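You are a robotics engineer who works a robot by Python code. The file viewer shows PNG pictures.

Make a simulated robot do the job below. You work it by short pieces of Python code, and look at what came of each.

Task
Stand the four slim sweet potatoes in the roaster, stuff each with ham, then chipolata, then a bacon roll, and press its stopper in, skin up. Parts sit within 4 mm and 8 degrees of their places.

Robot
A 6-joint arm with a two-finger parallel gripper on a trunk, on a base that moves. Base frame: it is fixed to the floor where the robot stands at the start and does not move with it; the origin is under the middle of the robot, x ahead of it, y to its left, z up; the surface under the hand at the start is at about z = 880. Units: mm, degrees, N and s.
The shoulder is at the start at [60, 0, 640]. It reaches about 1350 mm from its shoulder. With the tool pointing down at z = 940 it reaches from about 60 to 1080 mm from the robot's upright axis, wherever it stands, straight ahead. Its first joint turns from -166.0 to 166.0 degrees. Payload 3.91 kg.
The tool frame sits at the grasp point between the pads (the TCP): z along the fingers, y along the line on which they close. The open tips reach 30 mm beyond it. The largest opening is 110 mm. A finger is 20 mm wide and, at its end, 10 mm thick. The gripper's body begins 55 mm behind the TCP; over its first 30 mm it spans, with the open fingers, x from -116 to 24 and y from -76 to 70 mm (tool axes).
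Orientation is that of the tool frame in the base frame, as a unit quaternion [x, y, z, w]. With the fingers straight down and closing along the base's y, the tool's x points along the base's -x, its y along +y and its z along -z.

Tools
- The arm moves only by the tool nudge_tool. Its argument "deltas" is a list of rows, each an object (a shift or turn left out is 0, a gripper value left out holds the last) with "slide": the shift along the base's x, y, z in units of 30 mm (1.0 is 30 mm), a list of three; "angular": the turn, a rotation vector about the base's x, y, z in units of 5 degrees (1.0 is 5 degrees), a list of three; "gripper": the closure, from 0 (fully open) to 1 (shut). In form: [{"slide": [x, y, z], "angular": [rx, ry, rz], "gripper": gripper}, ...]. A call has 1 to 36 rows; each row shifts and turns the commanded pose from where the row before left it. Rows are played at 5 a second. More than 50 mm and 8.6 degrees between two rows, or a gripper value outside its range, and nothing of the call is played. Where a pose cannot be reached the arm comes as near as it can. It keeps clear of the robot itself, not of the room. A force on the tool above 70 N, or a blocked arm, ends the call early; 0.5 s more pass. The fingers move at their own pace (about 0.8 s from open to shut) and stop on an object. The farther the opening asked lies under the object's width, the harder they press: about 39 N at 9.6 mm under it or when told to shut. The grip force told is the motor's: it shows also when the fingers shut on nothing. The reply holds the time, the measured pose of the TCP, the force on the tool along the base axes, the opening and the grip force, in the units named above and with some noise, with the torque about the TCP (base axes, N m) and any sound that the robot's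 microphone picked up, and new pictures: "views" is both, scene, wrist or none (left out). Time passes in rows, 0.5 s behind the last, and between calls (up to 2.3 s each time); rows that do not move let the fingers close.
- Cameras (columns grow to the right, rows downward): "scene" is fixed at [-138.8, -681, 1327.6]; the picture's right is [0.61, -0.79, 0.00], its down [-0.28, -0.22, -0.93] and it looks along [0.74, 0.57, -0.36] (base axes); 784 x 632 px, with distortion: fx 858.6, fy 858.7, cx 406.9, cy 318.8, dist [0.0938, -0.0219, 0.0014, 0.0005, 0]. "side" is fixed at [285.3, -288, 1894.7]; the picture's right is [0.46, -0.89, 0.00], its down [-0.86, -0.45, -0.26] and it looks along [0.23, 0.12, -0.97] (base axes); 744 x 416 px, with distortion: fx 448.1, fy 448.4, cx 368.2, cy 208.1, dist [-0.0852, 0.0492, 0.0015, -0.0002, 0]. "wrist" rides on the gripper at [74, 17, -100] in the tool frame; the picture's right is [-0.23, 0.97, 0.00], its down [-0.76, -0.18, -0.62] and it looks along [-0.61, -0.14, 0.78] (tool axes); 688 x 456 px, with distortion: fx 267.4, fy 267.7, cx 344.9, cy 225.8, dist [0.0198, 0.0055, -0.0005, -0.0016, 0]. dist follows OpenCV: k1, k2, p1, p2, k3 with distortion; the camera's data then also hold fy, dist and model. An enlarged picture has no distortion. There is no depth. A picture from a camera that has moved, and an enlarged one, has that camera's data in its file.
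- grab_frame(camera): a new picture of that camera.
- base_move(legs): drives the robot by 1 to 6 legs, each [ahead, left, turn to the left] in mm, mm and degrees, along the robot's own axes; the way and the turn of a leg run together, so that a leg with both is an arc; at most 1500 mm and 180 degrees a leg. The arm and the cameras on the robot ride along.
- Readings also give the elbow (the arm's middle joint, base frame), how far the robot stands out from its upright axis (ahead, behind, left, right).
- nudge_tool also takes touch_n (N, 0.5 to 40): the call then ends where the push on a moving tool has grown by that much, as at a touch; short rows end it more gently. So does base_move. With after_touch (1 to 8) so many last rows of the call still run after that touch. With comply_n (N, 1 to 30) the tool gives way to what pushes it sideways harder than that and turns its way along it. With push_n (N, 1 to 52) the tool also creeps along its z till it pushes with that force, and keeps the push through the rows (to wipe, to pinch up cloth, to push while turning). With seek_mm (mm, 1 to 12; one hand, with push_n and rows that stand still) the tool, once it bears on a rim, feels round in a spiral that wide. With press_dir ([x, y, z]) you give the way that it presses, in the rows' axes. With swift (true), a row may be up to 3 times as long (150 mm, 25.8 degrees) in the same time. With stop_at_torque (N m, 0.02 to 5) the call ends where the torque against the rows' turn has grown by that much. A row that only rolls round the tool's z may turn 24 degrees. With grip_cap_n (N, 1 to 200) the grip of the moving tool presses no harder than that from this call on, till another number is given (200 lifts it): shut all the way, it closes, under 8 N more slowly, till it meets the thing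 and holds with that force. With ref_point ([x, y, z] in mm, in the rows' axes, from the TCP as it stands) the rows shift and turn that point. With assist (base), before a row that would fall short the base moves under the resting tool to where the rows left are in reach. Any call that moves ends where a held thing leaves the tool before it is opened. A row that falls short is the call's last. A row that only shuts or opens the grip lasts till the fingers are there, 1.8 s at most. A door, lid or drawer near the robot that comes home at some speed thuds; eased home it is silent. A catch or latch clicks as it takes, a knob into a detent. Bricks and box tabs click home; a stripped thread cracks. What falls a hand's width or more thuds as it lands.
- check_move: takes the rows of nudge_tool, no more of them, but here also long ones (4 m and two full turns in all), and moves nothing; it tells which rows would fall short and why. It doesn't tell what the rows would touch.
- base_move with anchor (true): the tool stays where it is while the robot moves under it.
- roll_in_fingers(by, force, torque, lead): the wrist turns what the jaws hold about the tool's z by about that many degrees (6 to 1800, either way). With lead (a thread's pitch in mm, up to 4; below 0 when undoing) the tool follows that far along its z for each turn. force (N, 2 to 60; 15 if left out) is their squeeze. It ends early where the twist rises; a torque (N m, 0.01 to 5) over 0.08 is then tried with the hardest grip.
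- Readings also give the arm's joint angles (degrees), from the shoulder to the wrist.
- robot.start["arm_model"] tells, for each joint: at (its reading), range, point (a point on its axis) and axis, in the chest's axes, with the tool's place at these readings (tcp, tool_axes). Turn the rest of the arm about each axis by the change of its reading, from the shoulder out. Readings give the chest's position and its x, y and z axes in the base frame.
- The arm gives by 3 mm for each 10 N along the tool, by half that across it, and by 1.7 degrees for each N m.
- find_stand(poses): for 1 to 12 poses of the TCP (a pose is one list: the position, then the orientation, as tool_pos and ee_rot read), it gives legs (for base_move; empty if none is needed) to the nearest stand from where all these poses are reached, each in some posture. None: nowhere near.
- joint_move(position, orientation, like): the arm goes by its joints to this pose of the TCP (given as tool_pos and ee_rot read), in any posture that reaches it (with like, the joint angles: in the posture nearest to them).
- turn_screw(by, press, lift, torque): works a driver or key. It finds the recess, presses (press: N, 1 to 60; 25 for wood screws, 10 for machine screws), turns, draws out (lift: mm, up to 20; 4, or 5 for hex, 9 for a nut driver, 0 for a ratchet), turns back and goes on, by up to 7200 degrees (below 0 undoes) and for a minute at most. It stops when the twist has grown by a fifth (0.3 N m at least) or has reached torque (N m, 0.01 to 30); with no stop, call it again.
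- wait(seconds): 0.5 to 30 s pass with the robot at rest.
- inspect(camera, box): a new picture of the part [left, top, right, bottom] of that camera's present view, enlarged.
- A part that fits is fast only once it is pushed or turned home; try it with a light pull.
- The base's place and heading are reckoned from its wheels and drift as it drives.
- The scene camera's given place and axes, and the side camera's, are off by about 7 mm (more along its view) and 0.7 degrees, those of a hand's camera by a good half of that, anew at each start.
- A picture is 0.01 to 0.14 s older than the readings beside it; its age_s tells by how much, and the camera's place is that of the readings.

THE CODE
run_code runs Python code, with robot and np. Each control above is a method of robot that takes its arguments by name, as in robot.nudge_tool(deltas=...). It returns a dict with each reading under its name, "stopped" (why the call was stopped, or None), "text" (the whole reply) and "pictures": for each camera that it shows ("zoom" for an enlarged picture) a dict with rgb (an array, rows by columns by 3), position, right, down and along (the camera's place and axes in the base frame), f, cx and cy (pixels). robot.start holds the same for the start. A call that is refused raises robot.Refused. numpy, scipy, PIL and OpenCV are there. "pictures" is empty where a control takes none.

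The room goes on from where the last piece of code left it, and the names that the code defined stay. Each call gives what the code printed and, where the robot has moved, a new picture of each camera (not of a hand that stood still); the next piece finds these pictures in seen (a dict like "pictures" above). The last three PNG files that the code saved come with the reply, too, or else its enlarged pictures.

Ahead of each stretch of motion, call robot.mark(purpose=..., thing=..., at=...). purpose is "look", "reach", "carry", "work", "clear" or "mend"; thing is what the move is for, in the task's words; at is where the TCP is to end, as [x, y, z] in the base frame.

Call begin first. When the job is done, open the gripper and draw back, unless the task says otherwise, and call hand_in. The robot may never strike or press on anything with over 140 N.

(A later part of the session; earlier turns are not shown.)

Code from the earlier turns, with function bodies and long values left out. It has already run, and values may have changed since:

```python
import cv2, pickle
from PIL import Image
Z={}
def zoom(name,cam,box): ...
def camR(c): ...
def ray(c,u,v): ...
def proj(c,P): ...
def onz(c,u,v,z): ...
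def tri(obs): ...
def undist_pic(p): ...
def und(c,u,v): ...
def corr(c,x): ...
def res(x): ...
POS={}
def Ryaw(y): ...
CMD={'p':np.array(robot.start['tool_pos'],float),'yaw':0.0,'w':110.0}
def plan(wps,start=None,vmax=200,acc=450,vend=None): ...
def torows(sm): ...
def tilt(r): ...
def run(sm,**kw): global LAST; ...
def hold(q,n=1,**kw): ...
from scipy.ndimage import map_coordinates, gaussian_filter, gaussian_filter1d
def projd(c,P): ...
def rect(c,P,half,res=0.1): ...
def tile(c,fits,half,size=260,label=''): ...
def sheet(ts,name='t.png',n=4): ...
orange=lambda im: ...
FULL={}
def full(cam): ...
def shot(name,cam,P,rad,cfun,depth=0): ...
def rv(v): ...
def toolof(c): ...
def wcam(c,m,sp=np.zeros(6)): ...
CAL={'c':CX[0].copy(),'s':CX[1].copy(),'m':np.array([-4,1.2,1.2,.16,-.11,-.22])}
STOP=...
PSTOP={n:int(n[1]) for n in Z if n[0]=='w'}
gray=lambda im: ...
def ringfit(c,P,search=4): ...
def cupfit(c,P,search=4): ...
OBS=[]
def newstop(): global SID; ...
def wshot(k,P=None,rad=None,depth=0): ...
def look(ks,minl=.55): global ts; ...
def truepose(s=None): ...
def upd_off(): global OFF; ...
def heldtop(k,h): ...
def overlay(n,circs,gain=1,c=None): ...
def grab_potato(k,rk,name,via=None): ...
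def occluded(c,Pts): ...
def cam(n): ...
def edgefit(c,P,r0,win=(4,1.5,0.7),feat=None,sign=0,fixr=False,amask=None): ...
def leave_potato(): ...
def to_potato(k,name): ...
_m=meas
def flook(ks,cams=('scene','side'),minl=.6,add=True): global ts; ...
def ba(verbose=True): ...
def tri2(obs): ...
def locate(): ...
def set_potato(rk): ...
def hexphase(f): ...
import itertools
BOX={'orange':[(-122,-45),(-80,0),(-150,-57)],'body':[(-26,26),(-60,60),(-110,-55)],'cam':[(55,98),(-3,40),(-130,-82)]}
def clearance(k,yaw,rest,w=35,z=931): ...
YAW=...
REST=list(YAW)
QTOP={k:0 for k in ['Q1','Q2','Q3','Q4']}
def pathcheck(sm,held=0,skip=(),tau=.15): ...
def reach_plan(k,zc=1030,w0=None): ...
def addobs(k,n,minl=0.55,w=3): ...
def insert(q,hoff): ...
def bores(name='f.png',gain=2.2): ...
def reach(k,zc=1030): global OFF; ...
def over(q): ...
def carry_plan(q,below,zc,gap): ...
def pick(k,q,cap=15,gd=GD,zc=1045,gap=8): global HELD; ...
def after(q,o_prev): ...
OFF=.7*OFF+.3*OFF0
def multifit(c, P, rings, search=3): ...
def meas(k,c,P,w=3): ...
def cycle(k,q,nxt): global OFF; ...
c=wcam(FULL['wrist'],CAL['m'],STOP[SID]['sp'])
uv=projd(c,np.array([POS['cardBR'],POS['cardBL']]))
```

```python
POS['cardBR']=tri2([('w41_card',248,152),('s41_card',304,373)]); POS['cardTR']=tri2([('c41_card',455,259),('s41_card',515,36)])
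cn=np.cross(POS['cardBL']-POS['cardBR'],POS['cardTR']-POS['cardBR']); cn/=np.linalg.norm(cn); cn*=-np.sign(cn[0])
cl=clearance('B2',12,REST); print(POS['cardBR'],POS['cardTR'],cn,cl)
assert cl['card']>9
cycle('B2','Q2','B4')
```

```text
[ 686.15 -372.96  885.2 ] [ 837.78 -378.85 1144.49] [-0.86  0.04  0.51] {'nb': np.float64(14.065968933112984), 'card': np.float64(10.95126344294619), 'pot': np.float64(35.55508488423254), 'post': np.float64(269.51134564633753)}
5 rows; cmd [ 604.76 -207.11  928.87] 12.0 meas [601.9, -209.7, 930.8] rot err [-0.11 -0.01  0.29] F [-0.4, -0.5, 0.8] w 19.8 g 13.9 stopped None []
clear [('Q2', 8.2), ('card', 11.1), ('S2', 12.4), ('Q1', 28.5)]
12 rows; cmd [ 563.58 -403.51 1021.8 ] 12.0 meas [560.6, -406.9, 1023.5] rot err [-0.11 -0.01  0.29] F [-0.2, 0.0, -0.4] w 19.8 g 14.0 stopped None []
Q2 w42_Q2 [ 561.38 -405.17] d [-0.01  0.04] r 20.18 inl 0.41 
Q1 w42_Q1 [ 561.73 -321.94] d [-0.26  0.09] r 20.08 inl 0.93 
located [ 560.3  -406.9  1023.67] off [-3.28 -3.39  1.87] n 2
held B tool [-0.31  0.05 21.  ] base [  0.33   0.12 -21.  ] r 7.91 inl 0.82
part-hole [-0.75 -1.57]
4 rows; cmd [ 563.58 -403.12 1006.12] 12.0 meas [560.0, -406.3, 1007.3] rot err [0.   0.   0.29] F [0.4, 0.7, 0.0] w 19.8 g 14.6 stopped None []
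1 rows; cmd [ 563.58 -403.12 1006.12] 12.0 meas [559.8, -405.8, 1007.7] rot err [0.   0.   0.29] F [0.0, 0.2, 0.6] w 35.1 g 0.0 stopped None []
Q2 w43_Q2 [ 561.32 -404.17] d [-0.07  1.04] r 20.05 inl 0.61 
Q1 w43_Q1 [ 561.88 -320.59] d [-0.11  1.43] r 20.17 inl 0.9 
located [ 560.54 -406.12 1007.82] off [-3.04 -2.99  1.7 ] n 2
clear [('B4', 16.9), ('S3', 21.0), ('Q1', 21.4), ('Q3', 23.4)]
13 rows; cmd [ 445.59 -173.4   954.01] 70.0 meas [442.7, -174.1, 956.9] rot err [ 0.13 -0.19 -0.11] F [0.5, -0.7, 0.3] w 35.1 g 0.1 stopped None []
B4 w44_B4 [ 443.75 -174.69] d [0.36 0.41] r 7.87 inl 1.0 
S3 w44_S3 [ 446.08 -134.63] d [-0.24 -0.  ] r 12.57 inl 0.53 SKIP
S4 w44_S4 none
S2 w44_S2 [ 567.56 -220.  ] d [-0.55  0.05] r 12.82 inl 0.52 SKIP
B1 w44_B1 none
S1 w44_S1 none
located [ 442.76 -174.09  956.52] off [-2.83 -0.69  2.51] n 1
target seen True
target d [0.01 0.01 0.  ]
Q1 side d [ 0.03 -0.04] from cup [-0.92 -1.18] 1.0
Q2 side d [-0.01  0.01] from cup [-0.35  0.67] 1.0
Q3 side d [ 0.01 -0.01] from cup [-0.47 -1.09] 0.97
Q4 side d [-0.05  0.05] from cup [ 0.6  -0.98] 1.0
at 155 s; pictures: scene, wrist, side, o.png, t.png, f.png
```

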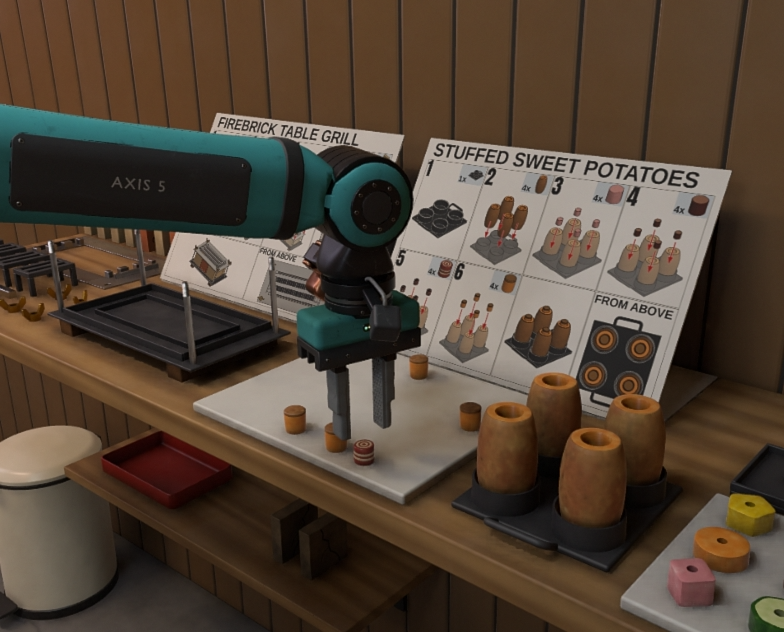

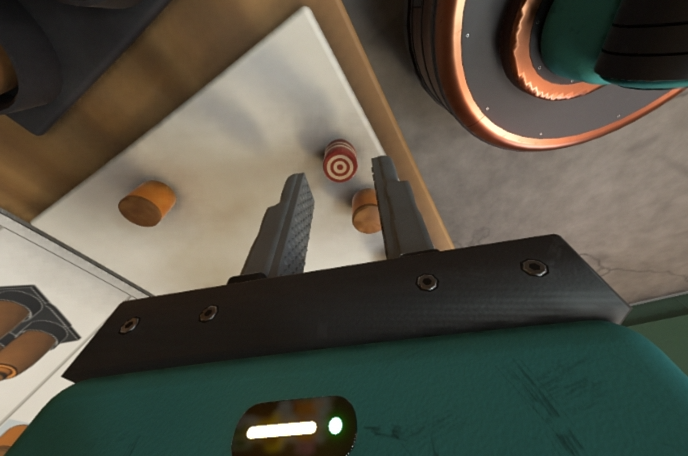

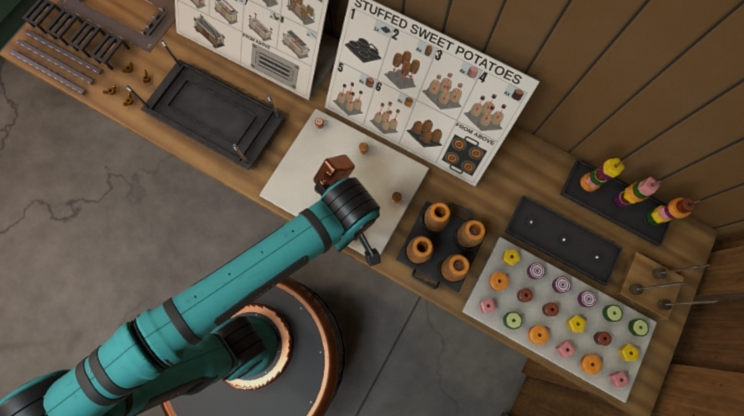

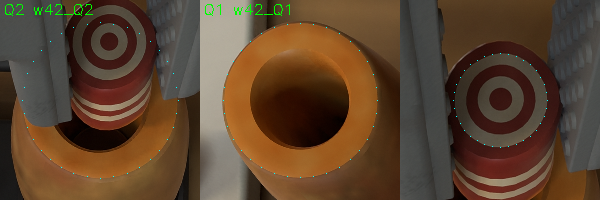

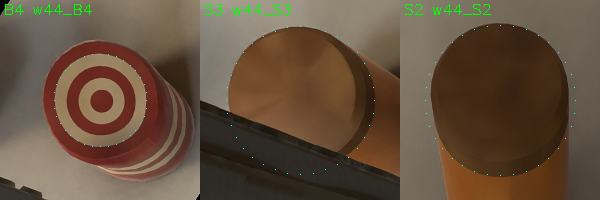

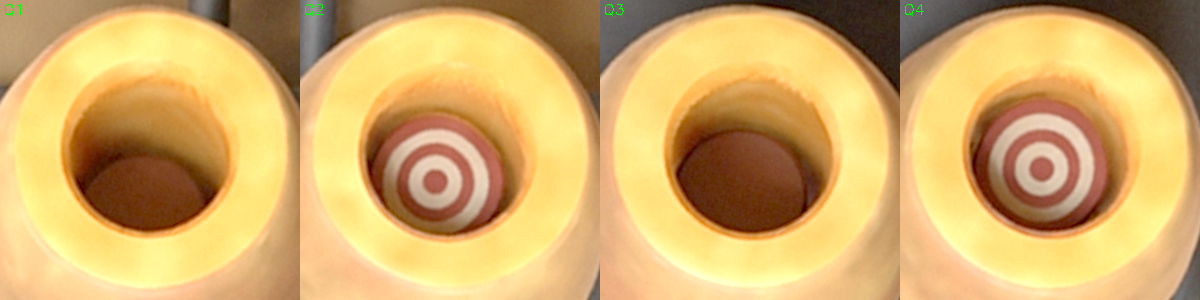

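```python
OFF0=np.array([-2.45,-1.85,2.1])
def cycle(k,q,nxt):
    global OFF
    OFF=.45*OFF+.55*OFF0
    pick(k,q); h=over(q); Image.open('t.png').save('o.png'); o=OFF.copy(); wt=np.array([.6,.45,.4]); OFF=wt*OFF+(1-wt)*OFF0; insert(q,h); after(q,o)
    if nxt is None: return
    ok=reach(nxt); print('target seen',ok)
    if ok: f=meas(nxt,cam('w%d_%s'%(SID,nxt)),POS[nxt]); print('target d',f['P']-POS[nxt])
    if POS[nxt][1]>-180: bores()
cycle('B4','Q3','B1')
```

```text
5 rows; cmd [ 445.95 -173.62  929.08] 70.0 meas [443.7, -173.9, 932.2] rot err [ 0.09  0.07 -0.11] F [-0.2, -0.4, -0.5] w 19.9 g 14.0 stopped None []
clear [('Q3', 8.2), ('S3', 16.9), ('Q1', 38.6), ('Q4', 46.4)]
10 rows; cmd [ 479.86 -318.95 1022.  ] 70.0 meas [477.5, -322.1, 1024.0] rot err [ 0.19  0.13 -0.2 ] F [0.2, 0.7, -0.6] w 19.9 g 14.2 stopped None []
Q3 w45_Q3 [ 478.16 -319.55] d [0.75 1.25] r 20.04 inl 0.43 
Q1 w45_Q1 [ 564.24 -320.39] d [2.25 1.63] r 20.41 inl 0.78 
Q2 w45_Q2 [ 563.22 -404.91] d [1.83 0.3 ] r 20.31 inl 1.0 
Q4 w45_Q4 [ 478.04 -405.13] d [0.76 0.53] r 20.26 inl 0.52 
outlier Q3 [-0.13  1.28 -4.54]
located [ 476.97 -321.16 1024.7 ] off [-2.89 -2.21  2.71] n 4
held B tool [ 0.24  0.03 21.  ] base [ -0.15  -0.1  -21.  ] r 7.81 inl 0.84
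part-hole [-0.59 -0.46]
5 rows; cmd [ 480.28 -318.69 1005.95] 70.0 meas [478.2, -321.0, 1008.2] rot err [ 0.19  0.13 -0.2 ] F [-1.1, -0.2, 0.2] w 19.9 g 14.2 stopped None []
1 rows; cmd [ 480.28 -318.69 1005.95] 70.0 meas [478.6, -321.1, 1007.9] rot err [ 0.35  0.1  -0.2 ] F [-0.3, 0.9, -0.7] w 34.8 g 0.0 stopped None []
Q3 w46_Q3 [ 477.29 -320.34] d [-0.13  0.46] r 20.46 inl 0.51 
Q1 w46_Q1 [ 562.12 -321.92] d [0.13 0.1 ] r 20.07 inl 0.61 
Q2 w46_Q2 [ 561.39 -405.34] d [ 0.01 -0.13] r 20.1 inl 1.0 
Q4 w46_Q4 [ 477.15 -405.68] d [-0.13 -0.02] r 20.06 inl 0.48 
outlier Q3 [-1.14 -1.47  5.21]
located [ 477.97 -320.91 1007.36] off [-2.31 -2.22  1.42] n 4
clear [('B1', 16.9), ('Q1', 27.0), ('post', 27.3), ('card', 40.9)]
14 rows; cmd [654.9   33.82 954.21] 90.0 meas [652.4, 32.8, 957.3] rot err [ 0.24  0.24 -0.16] F [-0.8, -0.6, 0.1] w 34.8 g 0.0 stopped None []
B1 w47_B1 [650.33  31.99] d [-2.12  0.02] r 7.85 inl 1.0 
located [651.79  33.49 957.38] off [-3.1  -0.33  3.17] n 1
target seen True
target d [-0.03 -0.01  0.  ]
Q1 side d [ 0.02 -0.05] from cup [-0.93 -1.18] 0.99
Q2 side d [-0.02  0.01] from cup [-0.35  0.67] 0.99
Q3 side d [ 0.03 -0.02] from cup [-0.46 -1.1 ] 0.97
Q4 side d [-0.03  0.04] from cup [ 0.62 -0.98] 1.0
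at 164 s; pictures: scene, wrist, side, o.png, t.png, f.png
```

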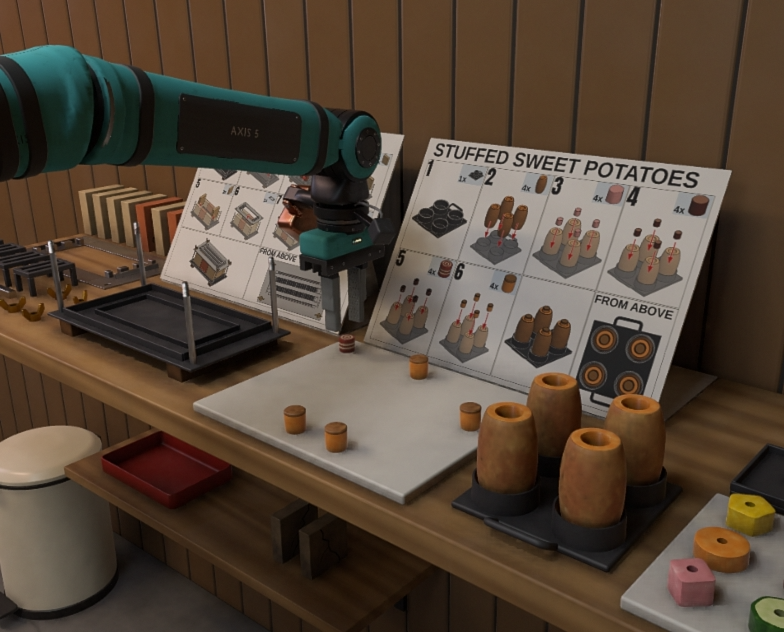

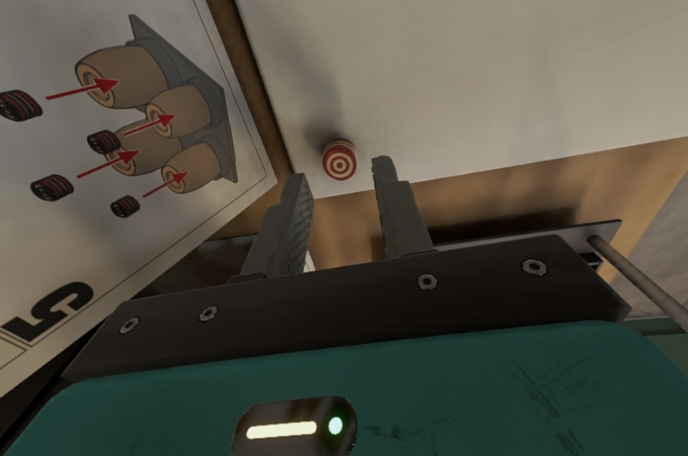

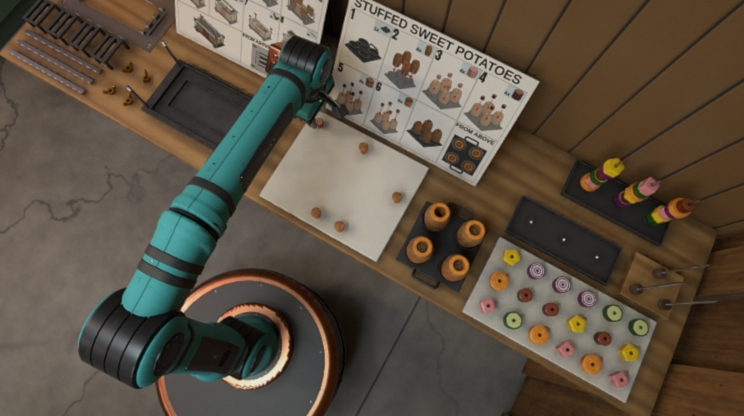

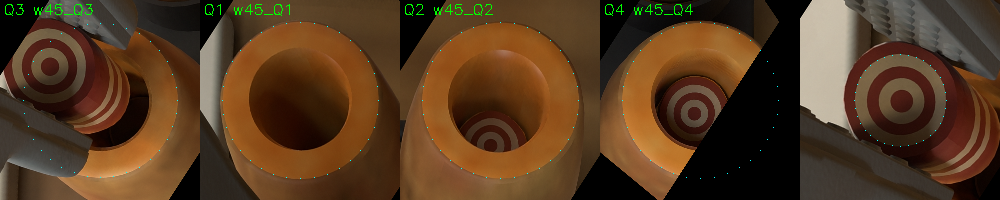

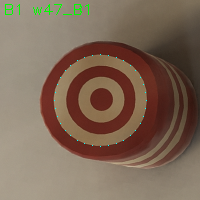

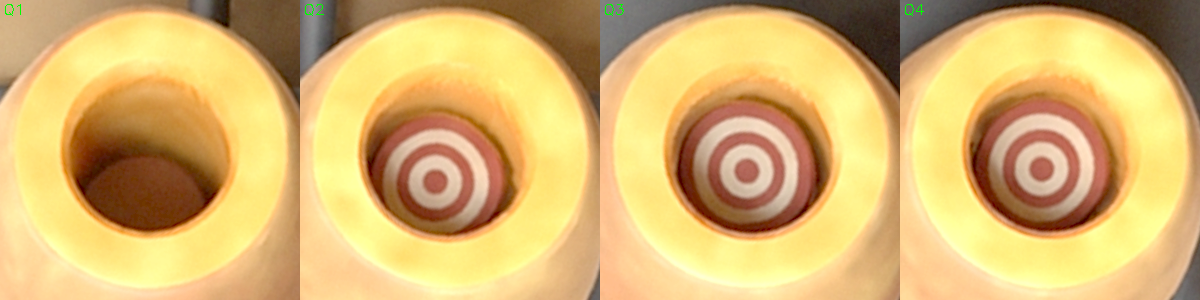

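```python
gBR=onz(cam('w0F2'),567,121,885); gBL=onz(cam('w0F1'),493,152,885); print(gBR,gBL)
e=(gBL-gBR)/np.linalg.norm(gBL-gBR); o,d=ray(cam('c0'),*und(Z['c0'],404,135)); gTR=o+d*((gBR-o)@e)/(d@e); print(gTR)
gn=np.cross(gBL-gBR,gTR-gBR); gn/=np.linalg.norm(gn); gn*=-np.sign(gn[0])
R=Ryaw(90).as_matrix(); p=np.r_[POS['B1'][:2],931]
print(gn,min((p+R@np.array(c)-gBR)@gn for b in BOX.values() for c in itertools.product(*b)),clearance('B1',90,REST))
```

```text
[701.9   93.16 885.  ] [717.43 512.31 885.  ]
[ 852.18   87.59 1144.63]
[-0.86  0.03  0.5 ] 24.69351928145396 {'nb': 99, 'card': np.float64(28.88626081641217), 'pot': np.float64(308.4091082818721), 'post': np.float64(27.447720455455645)}
at 164 s; pictures: none, as the robot has not moved
```

```python
YAW['S1']=90
cycle('B1','Q1','S1')
```

```text
5 rows; cmd [655.1   33.35 928.87] 90.0 meas [652.8, 33.4, 931.8] rot err [ 0.    0.16 -0.32] F [-0.1, -0.2, -0.8] w 19.6 g 14.4 stopped None []
clear [('Q1', 8.5), ('post', 27.3), ('card', 29.2), ('Q3', 40.2)]
15 rows; cmd [ 564.44 -320.17 1022.  ] 90.0 meas [560.4, -322.2, 1025.2] rot err [ 0.    0.16 -0.32] F [0.1, 0.2, 0.4] w 19.6 g 14.6 stopped None []
Q1 w48_Q1 [ 562.11 -322.42] d [ 0.12 -0.39] r 19.97 inl 0.44 
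Q3 w48_Q3 [ 477.79 -321.34] d [ 0.38 -0.54] r 19.96 inl 0.91 
located [ 560.94 -322.01 1024.43] off [-3.5  -1.83  2.44] n 2
held B tool [ 1.24  0.37 21.  ] base [ -0.41  -1.22 -21.  ] r 7.8 inl 0.82
part-hole [-1.46 -1.2 ]
5 rows; cmd [ 565.48 -318.97 1006.05] 90.0 meas [564.0, -319.5, 1008.7] rot err [ 0.    0.16 -0.32] F [0.2, -0.5, 1.4] w 19.6 g 14.2 stopped None []
1 rows; cmd [ 565.48 -318.97 1006.05] 90.0 meas [562.6, -320.9, 1008.0] rot err [ 0.08  0.24 -0.32] F [-0.6, 0.5, 0.0] w 34.5 g 0.0 stopped None []
Q1 w49_Q1 [ 561.37 -322.  ] d [-0.62  0.02] r 20.27 inl 0.47 
Q3 w49_Q3 [ 476.27 -320.9 ] d [-1.14 -0.1 ] r 20.32 inl 0.78 
located [ 563.34 -320.39 1007.23] off [-2.14 -1.43  1.17] n 2
clear [('S1', 17.3), ('Q3', 30.2), ('card', 46.7), ('Q2', 48.1)]
11 rows; cmd [644.53 -93.03 959.  ] 90.0 meas [642.0, -94.7, 961.1] rot err [ 0.08  0.24 -0.32] F [0.8, 0.6, 0.2] w 37.8 g 0.0 stopped None []
S1 w50_S1 [641.54 -95.02] d [-0.55 -0.14] r 12.07 inl 0.73 
located [642.14 -94.11 961.28] off [-2.39 -1.08  2.28] n 1
target seen True
target d [-0.2  -0.15  0.  ]
Q1 side d [ 0.01 -0.05] from cup [-0.94 -1.19] 1.0
Q2 side d [-0.02  0.01] from cup [-0.35  0.67] 1.0
Q3 side d [ 0.02 -0.01] from cup [-0.47 -1.09] 0.97
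Q4 side d [-0.04  0.04] from cup [ 0.6  -0.98] 0.99
at 175 s; pictures: scene, wrist, side, o.png, t.png, f.png
```

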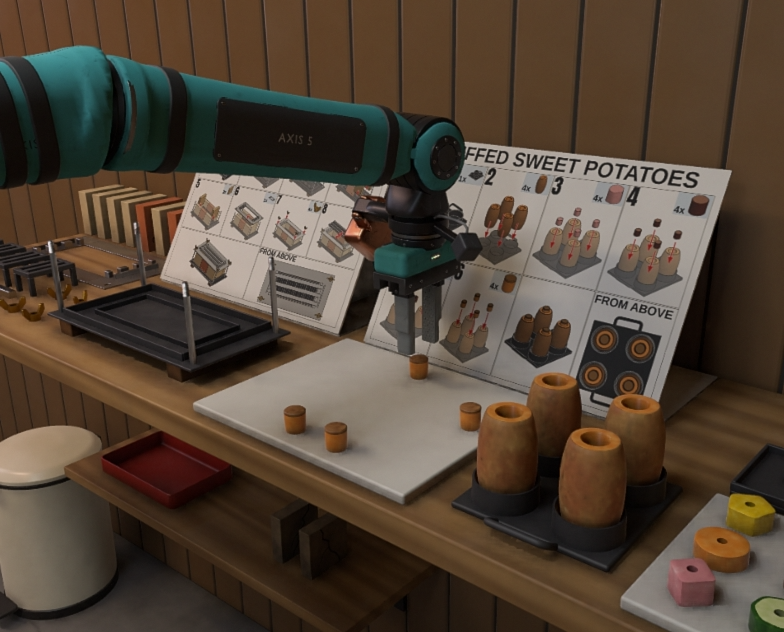

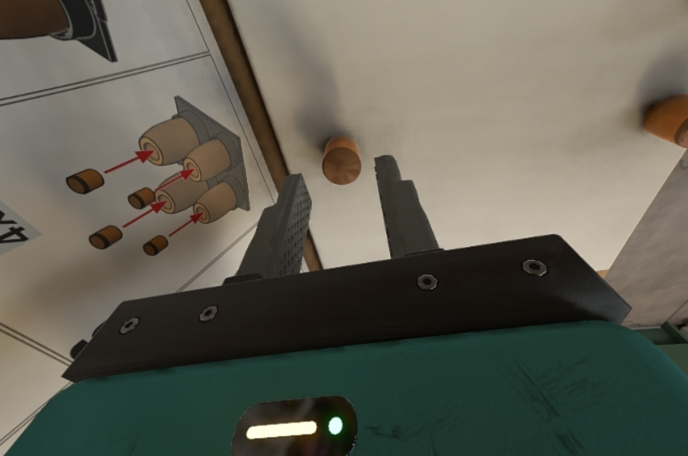

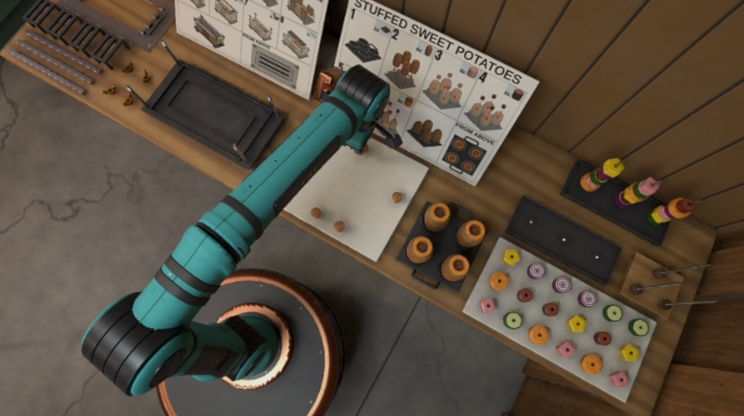

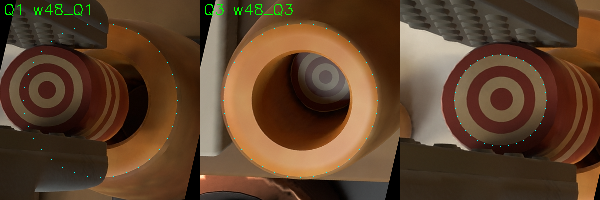

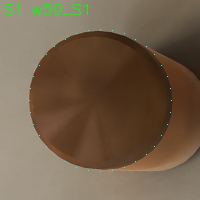

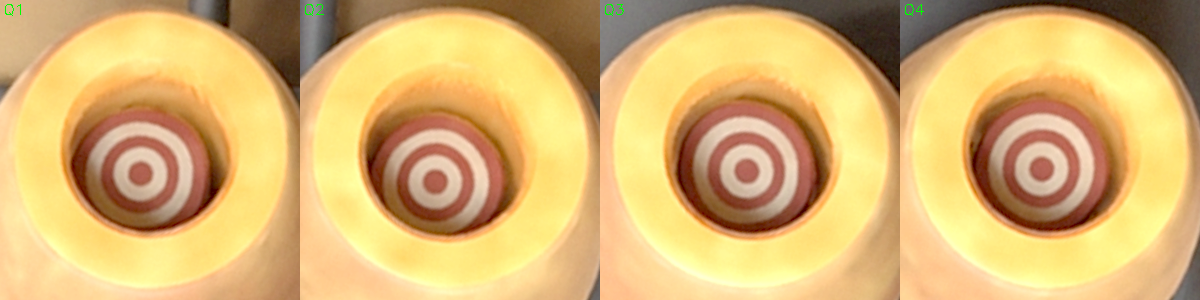

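```python
for q,s in [('Q4',40),('Q2',43),('Q3',46),('Q1',49)]:
    c1=cam('w%d_%s'%(s,q)); c2=corr(Z['sb'+q],CAL['s']); P=POS[q]-[0,0,15]
    f1=ringfit(c1,P);f2=ringfit(c2,P)
    B=tri2([('w%d_%s'%(s,q),*proj(c1,f1['P'])[0]),('sb'+q,*proj(c2,f2['P'])[0])]); print(q,B-POS[q],f1['inl'],f2['inl'])
full('scene'); c=shot('c50S3','scene',POS['S3'],14,lambda c:corr(c,CAL['c']),24)
P=POS['S3']; im=overlay('c50S3',[(P+[0,0,dz],r,(0,255,255)) for dz,r in [(0,11.0),(-4,11.9),(-23,11.5)]],1.4)
u,v=proj(c,P-[0,0,12])[0].astype(int); a=cv2.resize(im[v-110:v+110,u-90:u+90],None,fx=3,fy=3,interpolation=cv2.INTER_CUBIC)
b=cv2.resize(np.clip(c['rgb']*1.5,0,255).astype(np.uint8)[v-110:v+110,u-90:u+90],None,fx=3,fy=3,interpolation=cv2.INTER_CUBIC)
Image.fromarray(np.hstack([a,b])).save('f.png')
# the card's finished picture, seen square on
zoom('c50card','scene',[490,285,600,375]); c=cam('c50card')
ex=(POS['cardBR']-POS['cardBL']);ex/=np.linalg.norm(ex); ey=POS['cardTR']-POS['cardBR']; ey/=np.linalg.norm(ey)
X,Y=np.meshgrid(np.arange(205,315,.12),np.arange(125,15,-.12)); uv=proj(c,POS['cardBL']+X.reshape(-1,1)*ex+Y.reshape(-1,1)*ey).astype(np.float32)
Image.fromarray(np.clip(cv2.remap(np.ascontiguousarray(c['rgb']),uv[:,0].reshape(X.shape),uv[:,1].reshape(X.shape),cv2.INTER_CUBIC)*1.5,0,255).astype(np.uint8)).save('t.png')
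n=wshot('S1',rad=14,depth=24); Image.fromarray(np.clip(Z[n]['rgb']*1.6,0,255).astype(np.uint8)).save('o.png'); OBS[:]=[o for o in OBS if o['n']!=n]
```

```text
Q4 [  0.71  -0.59 -14.98] 0.85 1.0
Q2 [ -0.2    0.31 -15.  ] 0.8833333333333333 0.7833333333333333
Q3 [  0.29   0.25 -15.34] 0.825 0.9916666666666667
Q1 [  0.94   1.06 -14.94] 0.8416666666666667 0.9
c50card (636, 784, 3) 6078.2 -581.8 239.3 7.08 times; it has an f, cx and cy of its own
at 175 s; pictures: f.png, t.png, o.png
```

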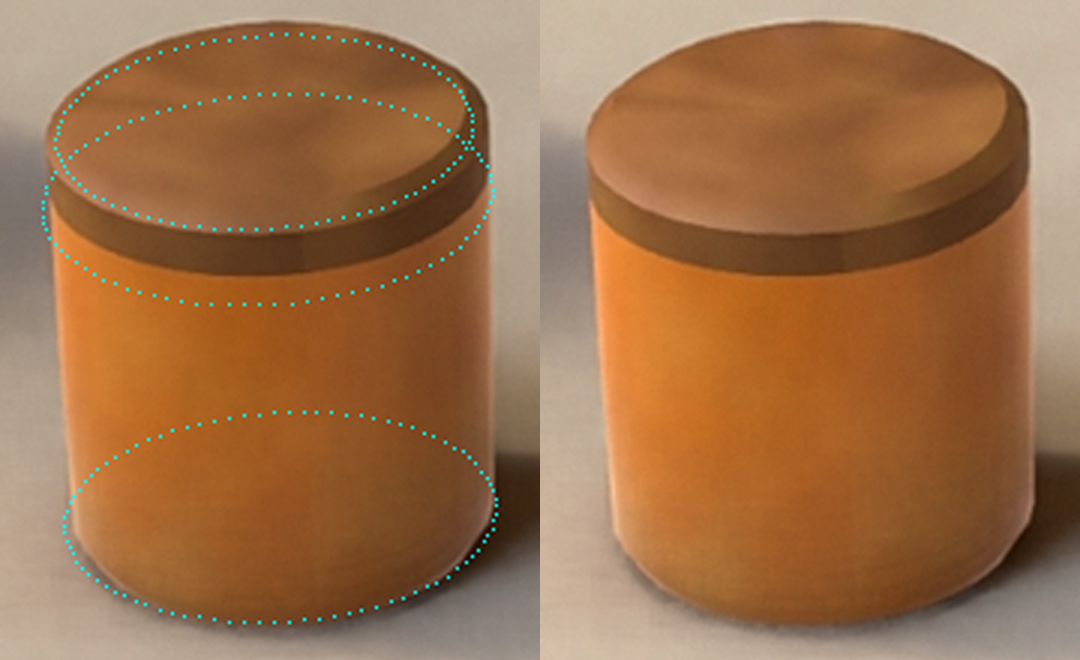

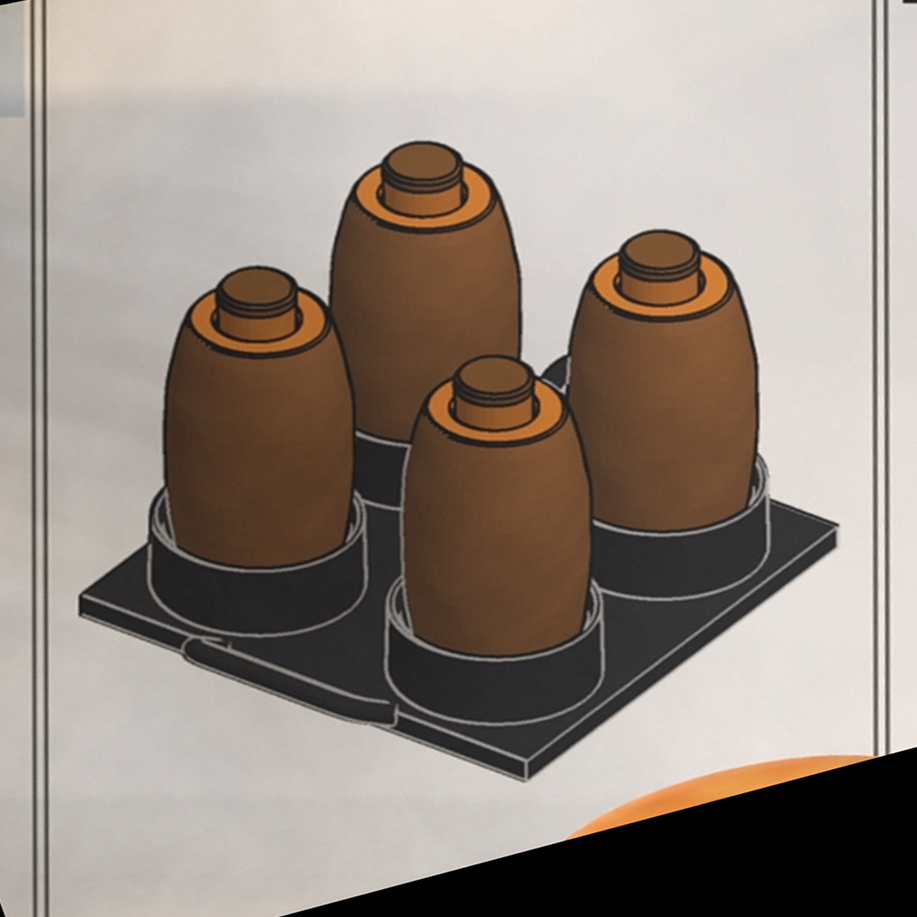

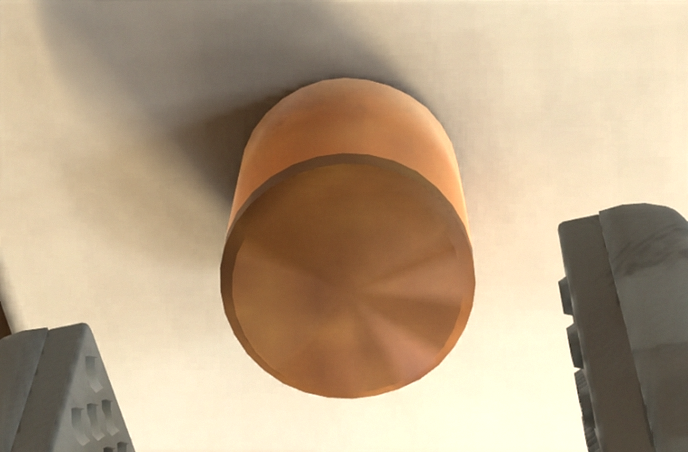

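```python
def multifit(c,P,rings,search=3):
    im=c['rgb'].astype(float); ims=[gaussian_filter(im[...,k],1.0) for k in range(3)]
    A=np.radians(np.arange(0,360,4.)); U=np.c_[np.cos(A),np.sin(A),0*A]; P=np.array(P,float)
    tc=(c['position']-P)*[1,1,0]; tc/=np.linalg.norm(tc); masks=[]; tot=0
    for rg in rings:
        dz,r=rg[:2]; side=np.ones(len(A),bool) if len(rg)<3 else (U@tc)*rg[2]>0.1; tot+=side.sum()
        masks.append(side&~(occluded(c,P+[0,0,dz]+U*(r+1))|occluded(c,P+[0,0,dz]+U*(r-1))))
    B=np.vstack([(np.array([0,0,rg[0]])+U*rg[1])[m] for rg,m in zip(rings,masks)]); N=np.vstack([U[m] for m in masks])
    if len(B)<20: return None
    for half,st,e in [(search,.25,.3),(.4,.05,.18)]:
        g=np.arange(-half,half+1e-6,st); D=np.array([(x,y,0) for x in g for y in g]); Q=(P+D[:,None,:]+B[None]).reshape(-1,3); NN=np.tile(N,(len(D),1))*e
        a=proj(c,Q+NN).T[::-1];b=proj(c,Q-NN).T[::-1]
        G=np.sqrt(sum((map_coordinates(i,a,order=1,mode='nearest')-map_coordinates(i,b,order=1,mode='nearest'))**2 for i in ims)).reshape(len(D),-1)
        j=np.sqrt(G).mean(1).argmax(); P=P+D[j]
    return P,float((G[j]>4).sum()/tot)
def meas(k,c,P,w=3):
    if k[0] in 'CS':
        o=multifit(c,P,[(0,9.7),(-.8,10.47)] if k[0]=='C' else [(0,11.72),(.8,10.8),(-2.3,11.72,1)],w)
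        return None if o is None else dict(P=o[0],r=9.7 if k[0]=='C' else 11.72,inl=o[1])
    return _m('P' if k[0]=='Q' else k,c,P,w)
for k,ns in {'S1':['w1S1','w5_S1','w29_S1'],'S2':['w5_S2','w26_S2','w38_S2','w41_S2'],'S3':['w5_S3','w12_S3','w14_S3','sD'],'S4':['w5_S4','w11_S4','w14_S4','sD']}.items():
    F=[meas(k,cam(n),POS[k]) for n in ns]; print(k,[(f['P']-POS[k])[:2] for f in F]); POS[k]=np.median([f['P'] for f in F],0)
look(['S1']); locate()
OFF0=np.array([-2.5,-1.8,2.1]); OFF=.5*OFF+.5*OFF0
pick('S1','Q2',cap=35,gd=7.6,zc=1052,gap=7)
h=over('Q2'); Image.fromarray(np.clip(Z['w%d_Q2'%SID]['rgb']*1.5,0,255).astype(np.uint8)).save('f.png')
```

```text
S1 [array([-0.1 , -0.15]), array([0.05, 0.  ]), array([-0.15, -0.4 ])]
S2 [array([0.05, 0.  ]), array([-0.25,  0.2 ]), array([0.05, 0.05]), array([-0.1,  0. ])]
S3 [array([ 0.  , -0.05]), array([0.05, 0.15]), array([ 0.1 , -0.15]), array([-0.2 , -0.05])]
S4 [array([0. , 0.2]), array([0.05, 0.15]), array([0.  , 0.05]), array([-0.05,  0.  ])]
S1 w50_S1 [641.93 -94.63] d [-0.05  0.4 ] r 11.72 inl 0.79 
located [642.07 -94.39 961.17] off [-2.46 -1.36  2.17] n 1
5 rows; cmd [644.47 -93.39 935.37] 90.0 meas [641.9, -92.8, 937.9] rot err [ 0.08  0.24 -0.16] F [-0.6, 0.2, 0.7] w 21.7 g 32.0 stopped None []
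clear [('Q2', 7.0), ('Q1', 28.7), ('card', 36.4), ('Q4', 42.4)]
14 rows; cmd [ 563.88 -403.41 1027.19] 90.0 meas [562.5, -404.4, 1029.6] rot err [ 0.    0.   -0.16] F [-0.1, 0.2, -0.8] w 21.7 g 33.2 stopped None []
Q2 w51_Q2 [ 560.83 -404.76] d [-0.56  0.45] r 19.9 inl 0.47 
Q1 w51_Q1 [ 561.72 -321.14] d [-0.27  0.88] r 20.09 inl 0.33 
Q3 w51_Q3 [ 476.92 -320.  ] d [-0.49  0.8 ] r 19.99 inl 0.61 
Q4 w51_Q4 [ 477.09 -404.41] d [-0.19  1.25] r 20.49 inl 0.69 
outlier Q4 [ 1.43 -3.4   7.03]
located [ 561.51 -405.33 1029.68] off [-2.37 -1.92  2.49] n 4
held S tool [ 1.3 -0.  22.4] base [ -0.02  -1.27 -22.4 ] r 11.72 inl 0.46
part-hole [ 0.1  -1.39]
at 180 s; pictures: scene, wrist, side, t.png, f.png
```

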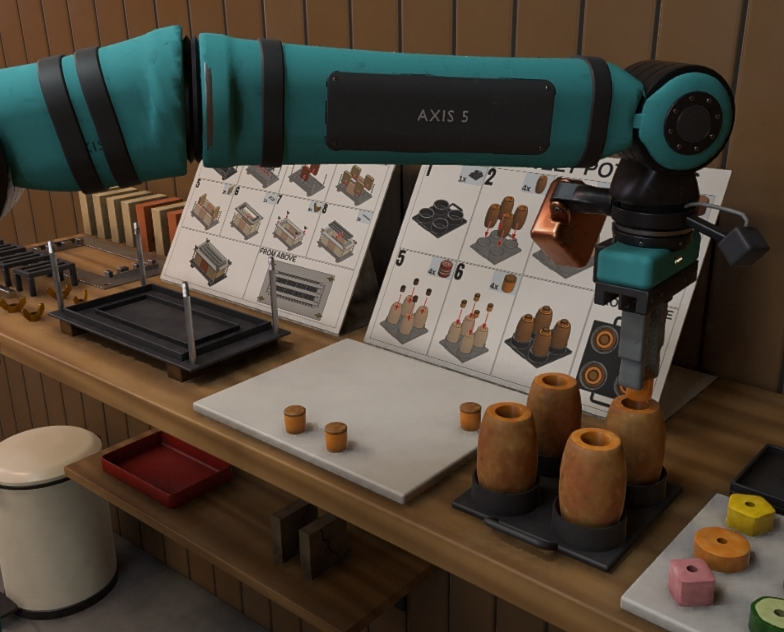

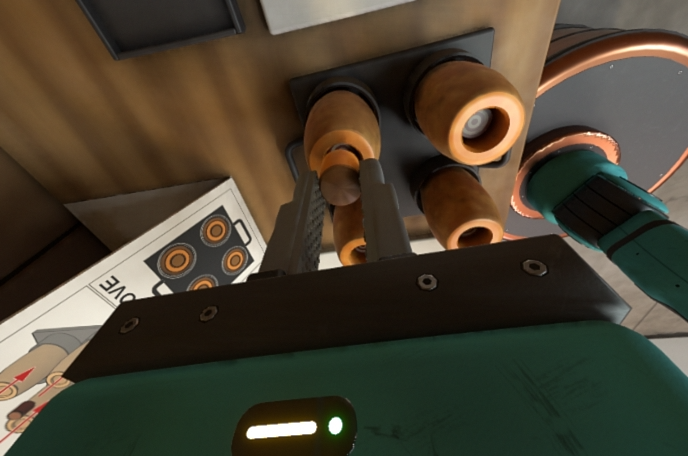

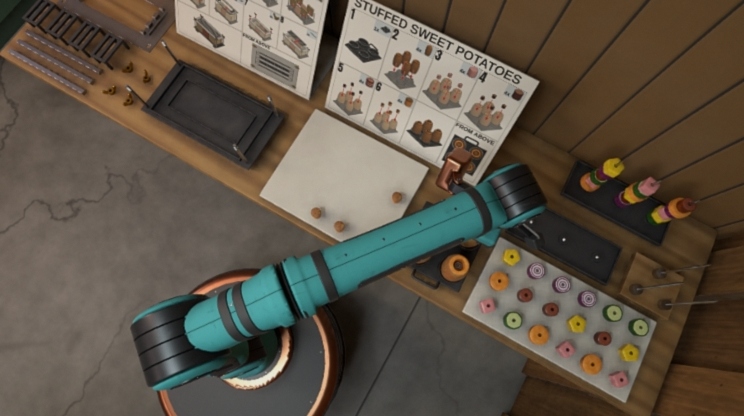

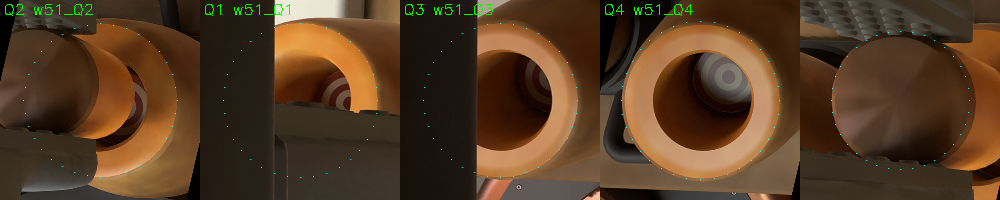

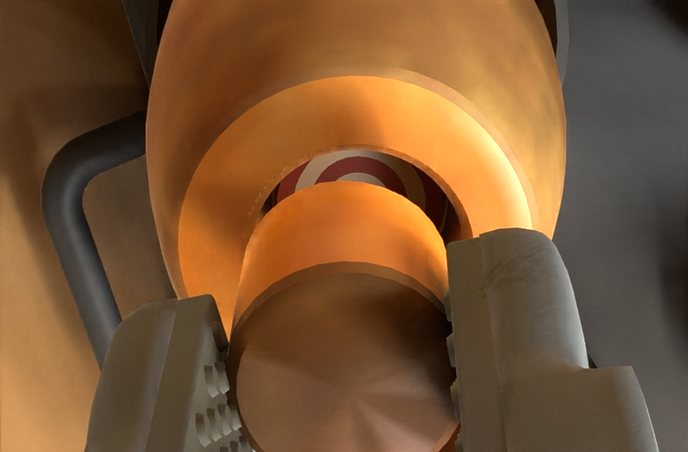

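```python
def stopview(q,h,name='f.png'):
    p,R=truepose(); P=p+h; full('scene'); n='c%d_v'%SID; c=shot(n,'scene',POS[q]+[0,0,30],24,lambda c:corr(c,CAL['c']),35)
    cir=[(P,11.72,(0,255,255)),(P-[0,0,22.4],11.55,(0,255,255)),(POS[q],20.1,(0,255,0))]
    im=overlay(n,cir,1.5); u,v=proj(c,POS[q]+[0,0,14])[0].astype(int); a=cv2.resize(im[v-150:v+150,u-150:u+150],(452,452),interpolation=cv2.INTER_CUBIC)
    nw='w%d_%s'%(SID,q); b=overlay(nw,cir,1.4); Image.fromarray(np.hstack([a,b])).save(name)
stopview('Q2',h)
```

```text
at 180 s; pictures: f.png
```

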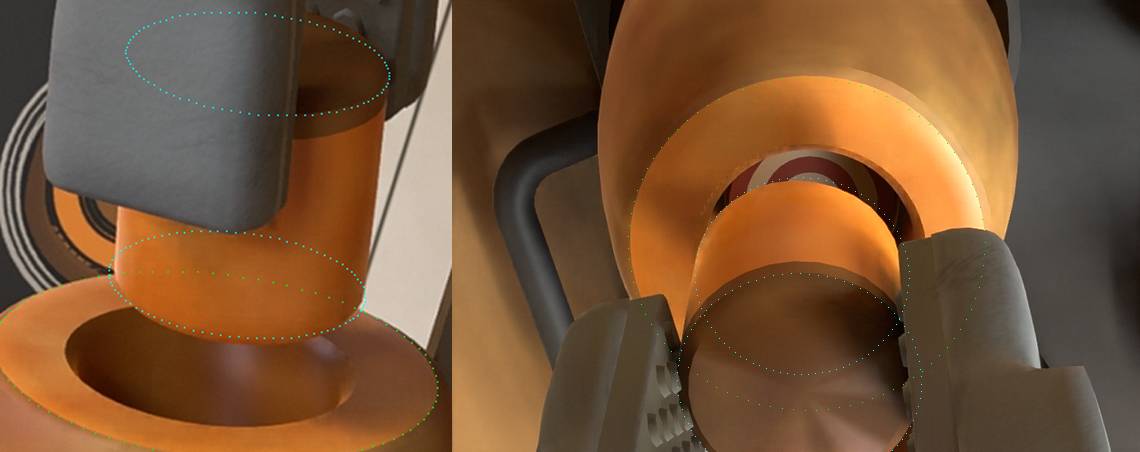

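```python
def enter(q,h,depth=5):
    global OFF
    wt=np.array([.65,.55,.5]); OFF=wt*OFF+(1-wt)*OFF0
    g=np.r_[POS[q][:2]-h[:2],POS[q][2]+46-depth]-OFF
    sm=plan([dict(p=np.r_[g[:2],CMD['p'][2]-4],r=1.5,v=25),dict(p=g,v=15)]); sm+=hold(sm[-1],2)
    r=run(sm); return r
r=enter('Q2',h); print(r['text'])
newstop(); STOP[SID]['held']=[(0,0,21.6,41,13)]; look(['Q2','Q3','Q4'],.25); locate(); f,c=heldtop('S',22.4); print(f['P']-POS['Q2']); stopview('Q2',f['P']-truepose()[0])
```

```text
6 rows; cmd [ 563.82 -402.08 1014.99] 90.0 meas [561.0, -403.3, 1016.6] rot err [ 0.    0.   -0.16] F [0.1, -0.2, -1.1] w 21.7 g 32.7 stopped None []
clock: 181.0
tool_pos: [561.0, -403.3, 1016.6]
ee_rot: [-0.706, 0.708, 0.0, 0.0]
force: [0.1, -0.2, -1.1]
mean force: [0.26, 0.05, -0.32]
moment: [0.01, -0.02, -0.02]
gripper_width: 21.7
grasp_force: 32.7
joint angles: [38.9, 4.3, 0.0, 90.8, 0.0, 84.7, -128.8]
elbow: [130.8, -56.4, 1226.2]
joints allow a turn about the tool's z of: [300.0, -40.0]
robot x, y, heading: [-1.3, -0.4, 0.1]
stands out: [652.0, 305.0, 305.0, 504.0]
chest position: [61.7, -1.4, 638.8]
chest axes: [[1.0, 0.0, -0.0029], [0.0, 1.0, 0.0015], [0.0029, -0.0015, 1.0]]
Q2 w52_Q2 [ 560.94 -404.72] d [-0.45  0.49] r 19.79 inl 0.41 
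Q3 w52_Q3 [ 476.91 -319.74] d [-0.51  1.06] r 20.5 inl 0.36 
Q4 w52_Q4 [ 477.32 -404.52] d [0.05 1.13] r 20.39 inl 0.61 
outlier Q2 [-0.72  3.45 -5.41]
outlier Q3 [-1.52 -0.06  6.41]
outlier Q4 [ 3.54 -2.36  4.72]
located [ 561.05 -403.26 1016.35] off [-2.78 -1.18  1.35] n 3
held S tool [ 1.3 -0.  22.4] base [  0.01  -1.26 -22.4 ] r 11.72 inl 0.47
[-0.33  0.7  17.66]
at 181 s; pictures: scene, wrist, side, t.png, f.png
```

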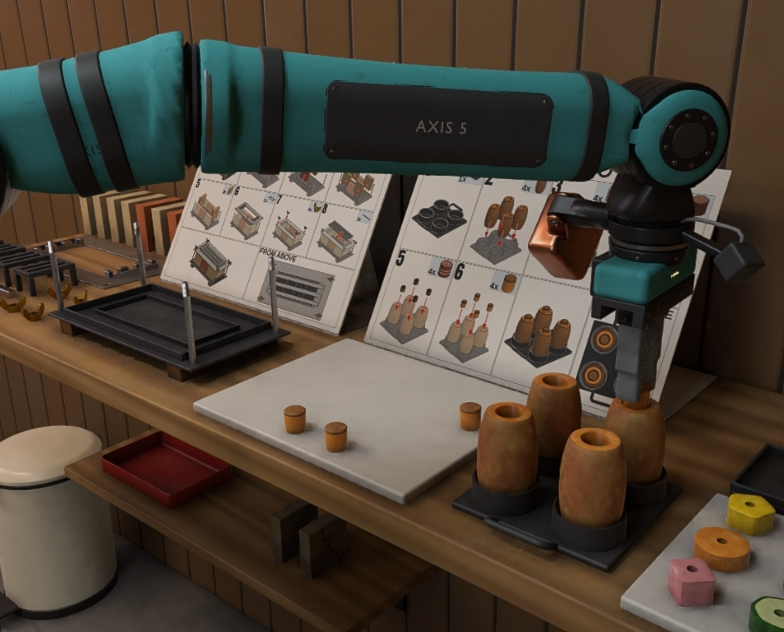

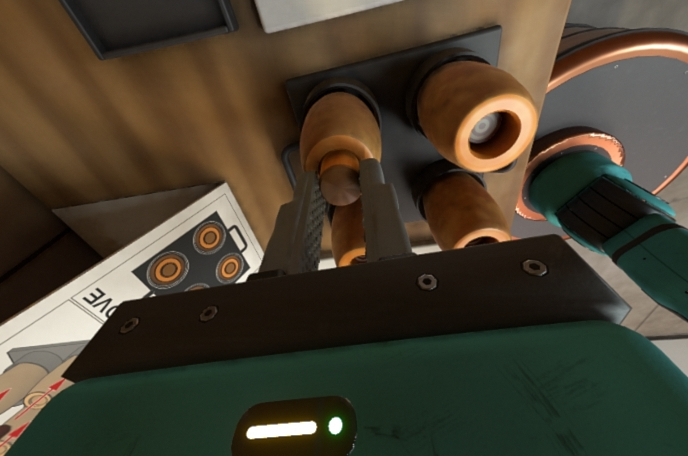

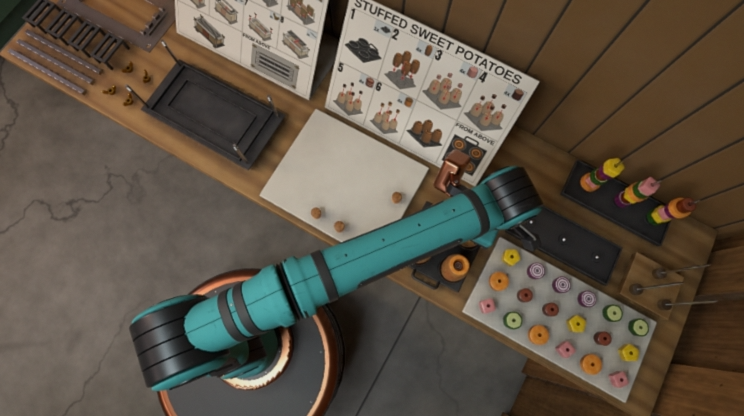

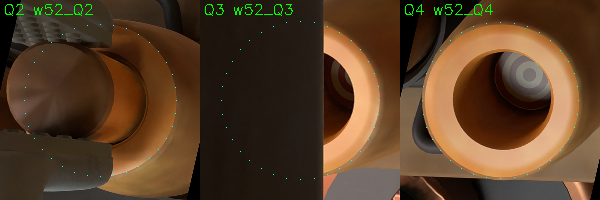

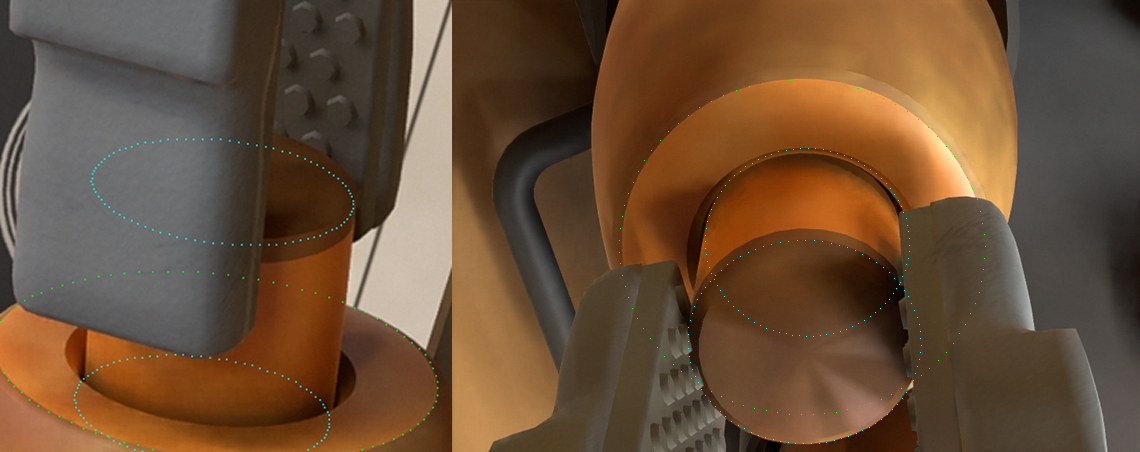

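```python
robot.mark(purpose='work',thing='stopper',at=[561.4,-404,1009])
def down(dz,dxy=(0,0),v=8,nh=2):
    sm=plan([dict(p=CMD['p']+[dxy[0],dxy[1],-dz],v=v)]); sm+=hold(sm[-1],nh); r=run(sm)
    print('   mean',r.get('mean force'),'moment',r['moment'],{k:v for k,v in r.items() if k not in robot.start and k not in('mean force',"joints allow a turn about the tool's z of")}); return r
def state(q):
    newstop(); STOP[SID]['held']=[(0,0,21.6,33,13)]; look([q]+[j for j in QTOP if j!=q and QTOP[j]==0],.25); locate(); f,c=heldtop('S',22.4); print('stopper ring - rim',f['P']-POS[q]); stopview(q,f['P']-truepose()[0])
r=down(7,(.15,-.35)); state('Q2')
```

```text
8 rows; cmd [ 563.97 -402.43 1007.99] 90.0 meas [562.4, -404.8, 1010.5] rot err [ 0.    0.   -0.16] F [-1.0, 0.0, -0.9] w 21.7 g 32.7 stopped None []
   mean [-0.05, 0.81, 0.16] moment [0.0, 0.0, 0.02] {}
Q2 w53_Q2 [ 561.21 -404.58] d [-0.18  0.63] r 19.94 inl 0.34 
Q1 w53_Q1 [ 560.27 -315.4 ] d [-1.72  6.63] r 25.7 inl 0.12 SKIP
Q3 w53_Q3 [ 477.05 -320.17] d [-0.36  0.64] r 19.78 inl 0.23 SKIP
Q4 w53_Q4 [ 476.71 -404.61] d [-0.57  1.05] r 20.27 inl 0.72 
outlier Q2 [ 0.79  1.11 -3.5 ]
located [ 561.43 -403.71 1009.91] off [-2.55 -1.28  1.92] n 2
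held S tool [ 0.59 -2.   22.4 ] base [  2.03  -0.59 -22.4 ] r 11.72 inl 0.4
stopper ring - rim [ 2.07  0.91 11.23]
at 183 s; pictures: scene, wrist, side, t.png, f.png
```

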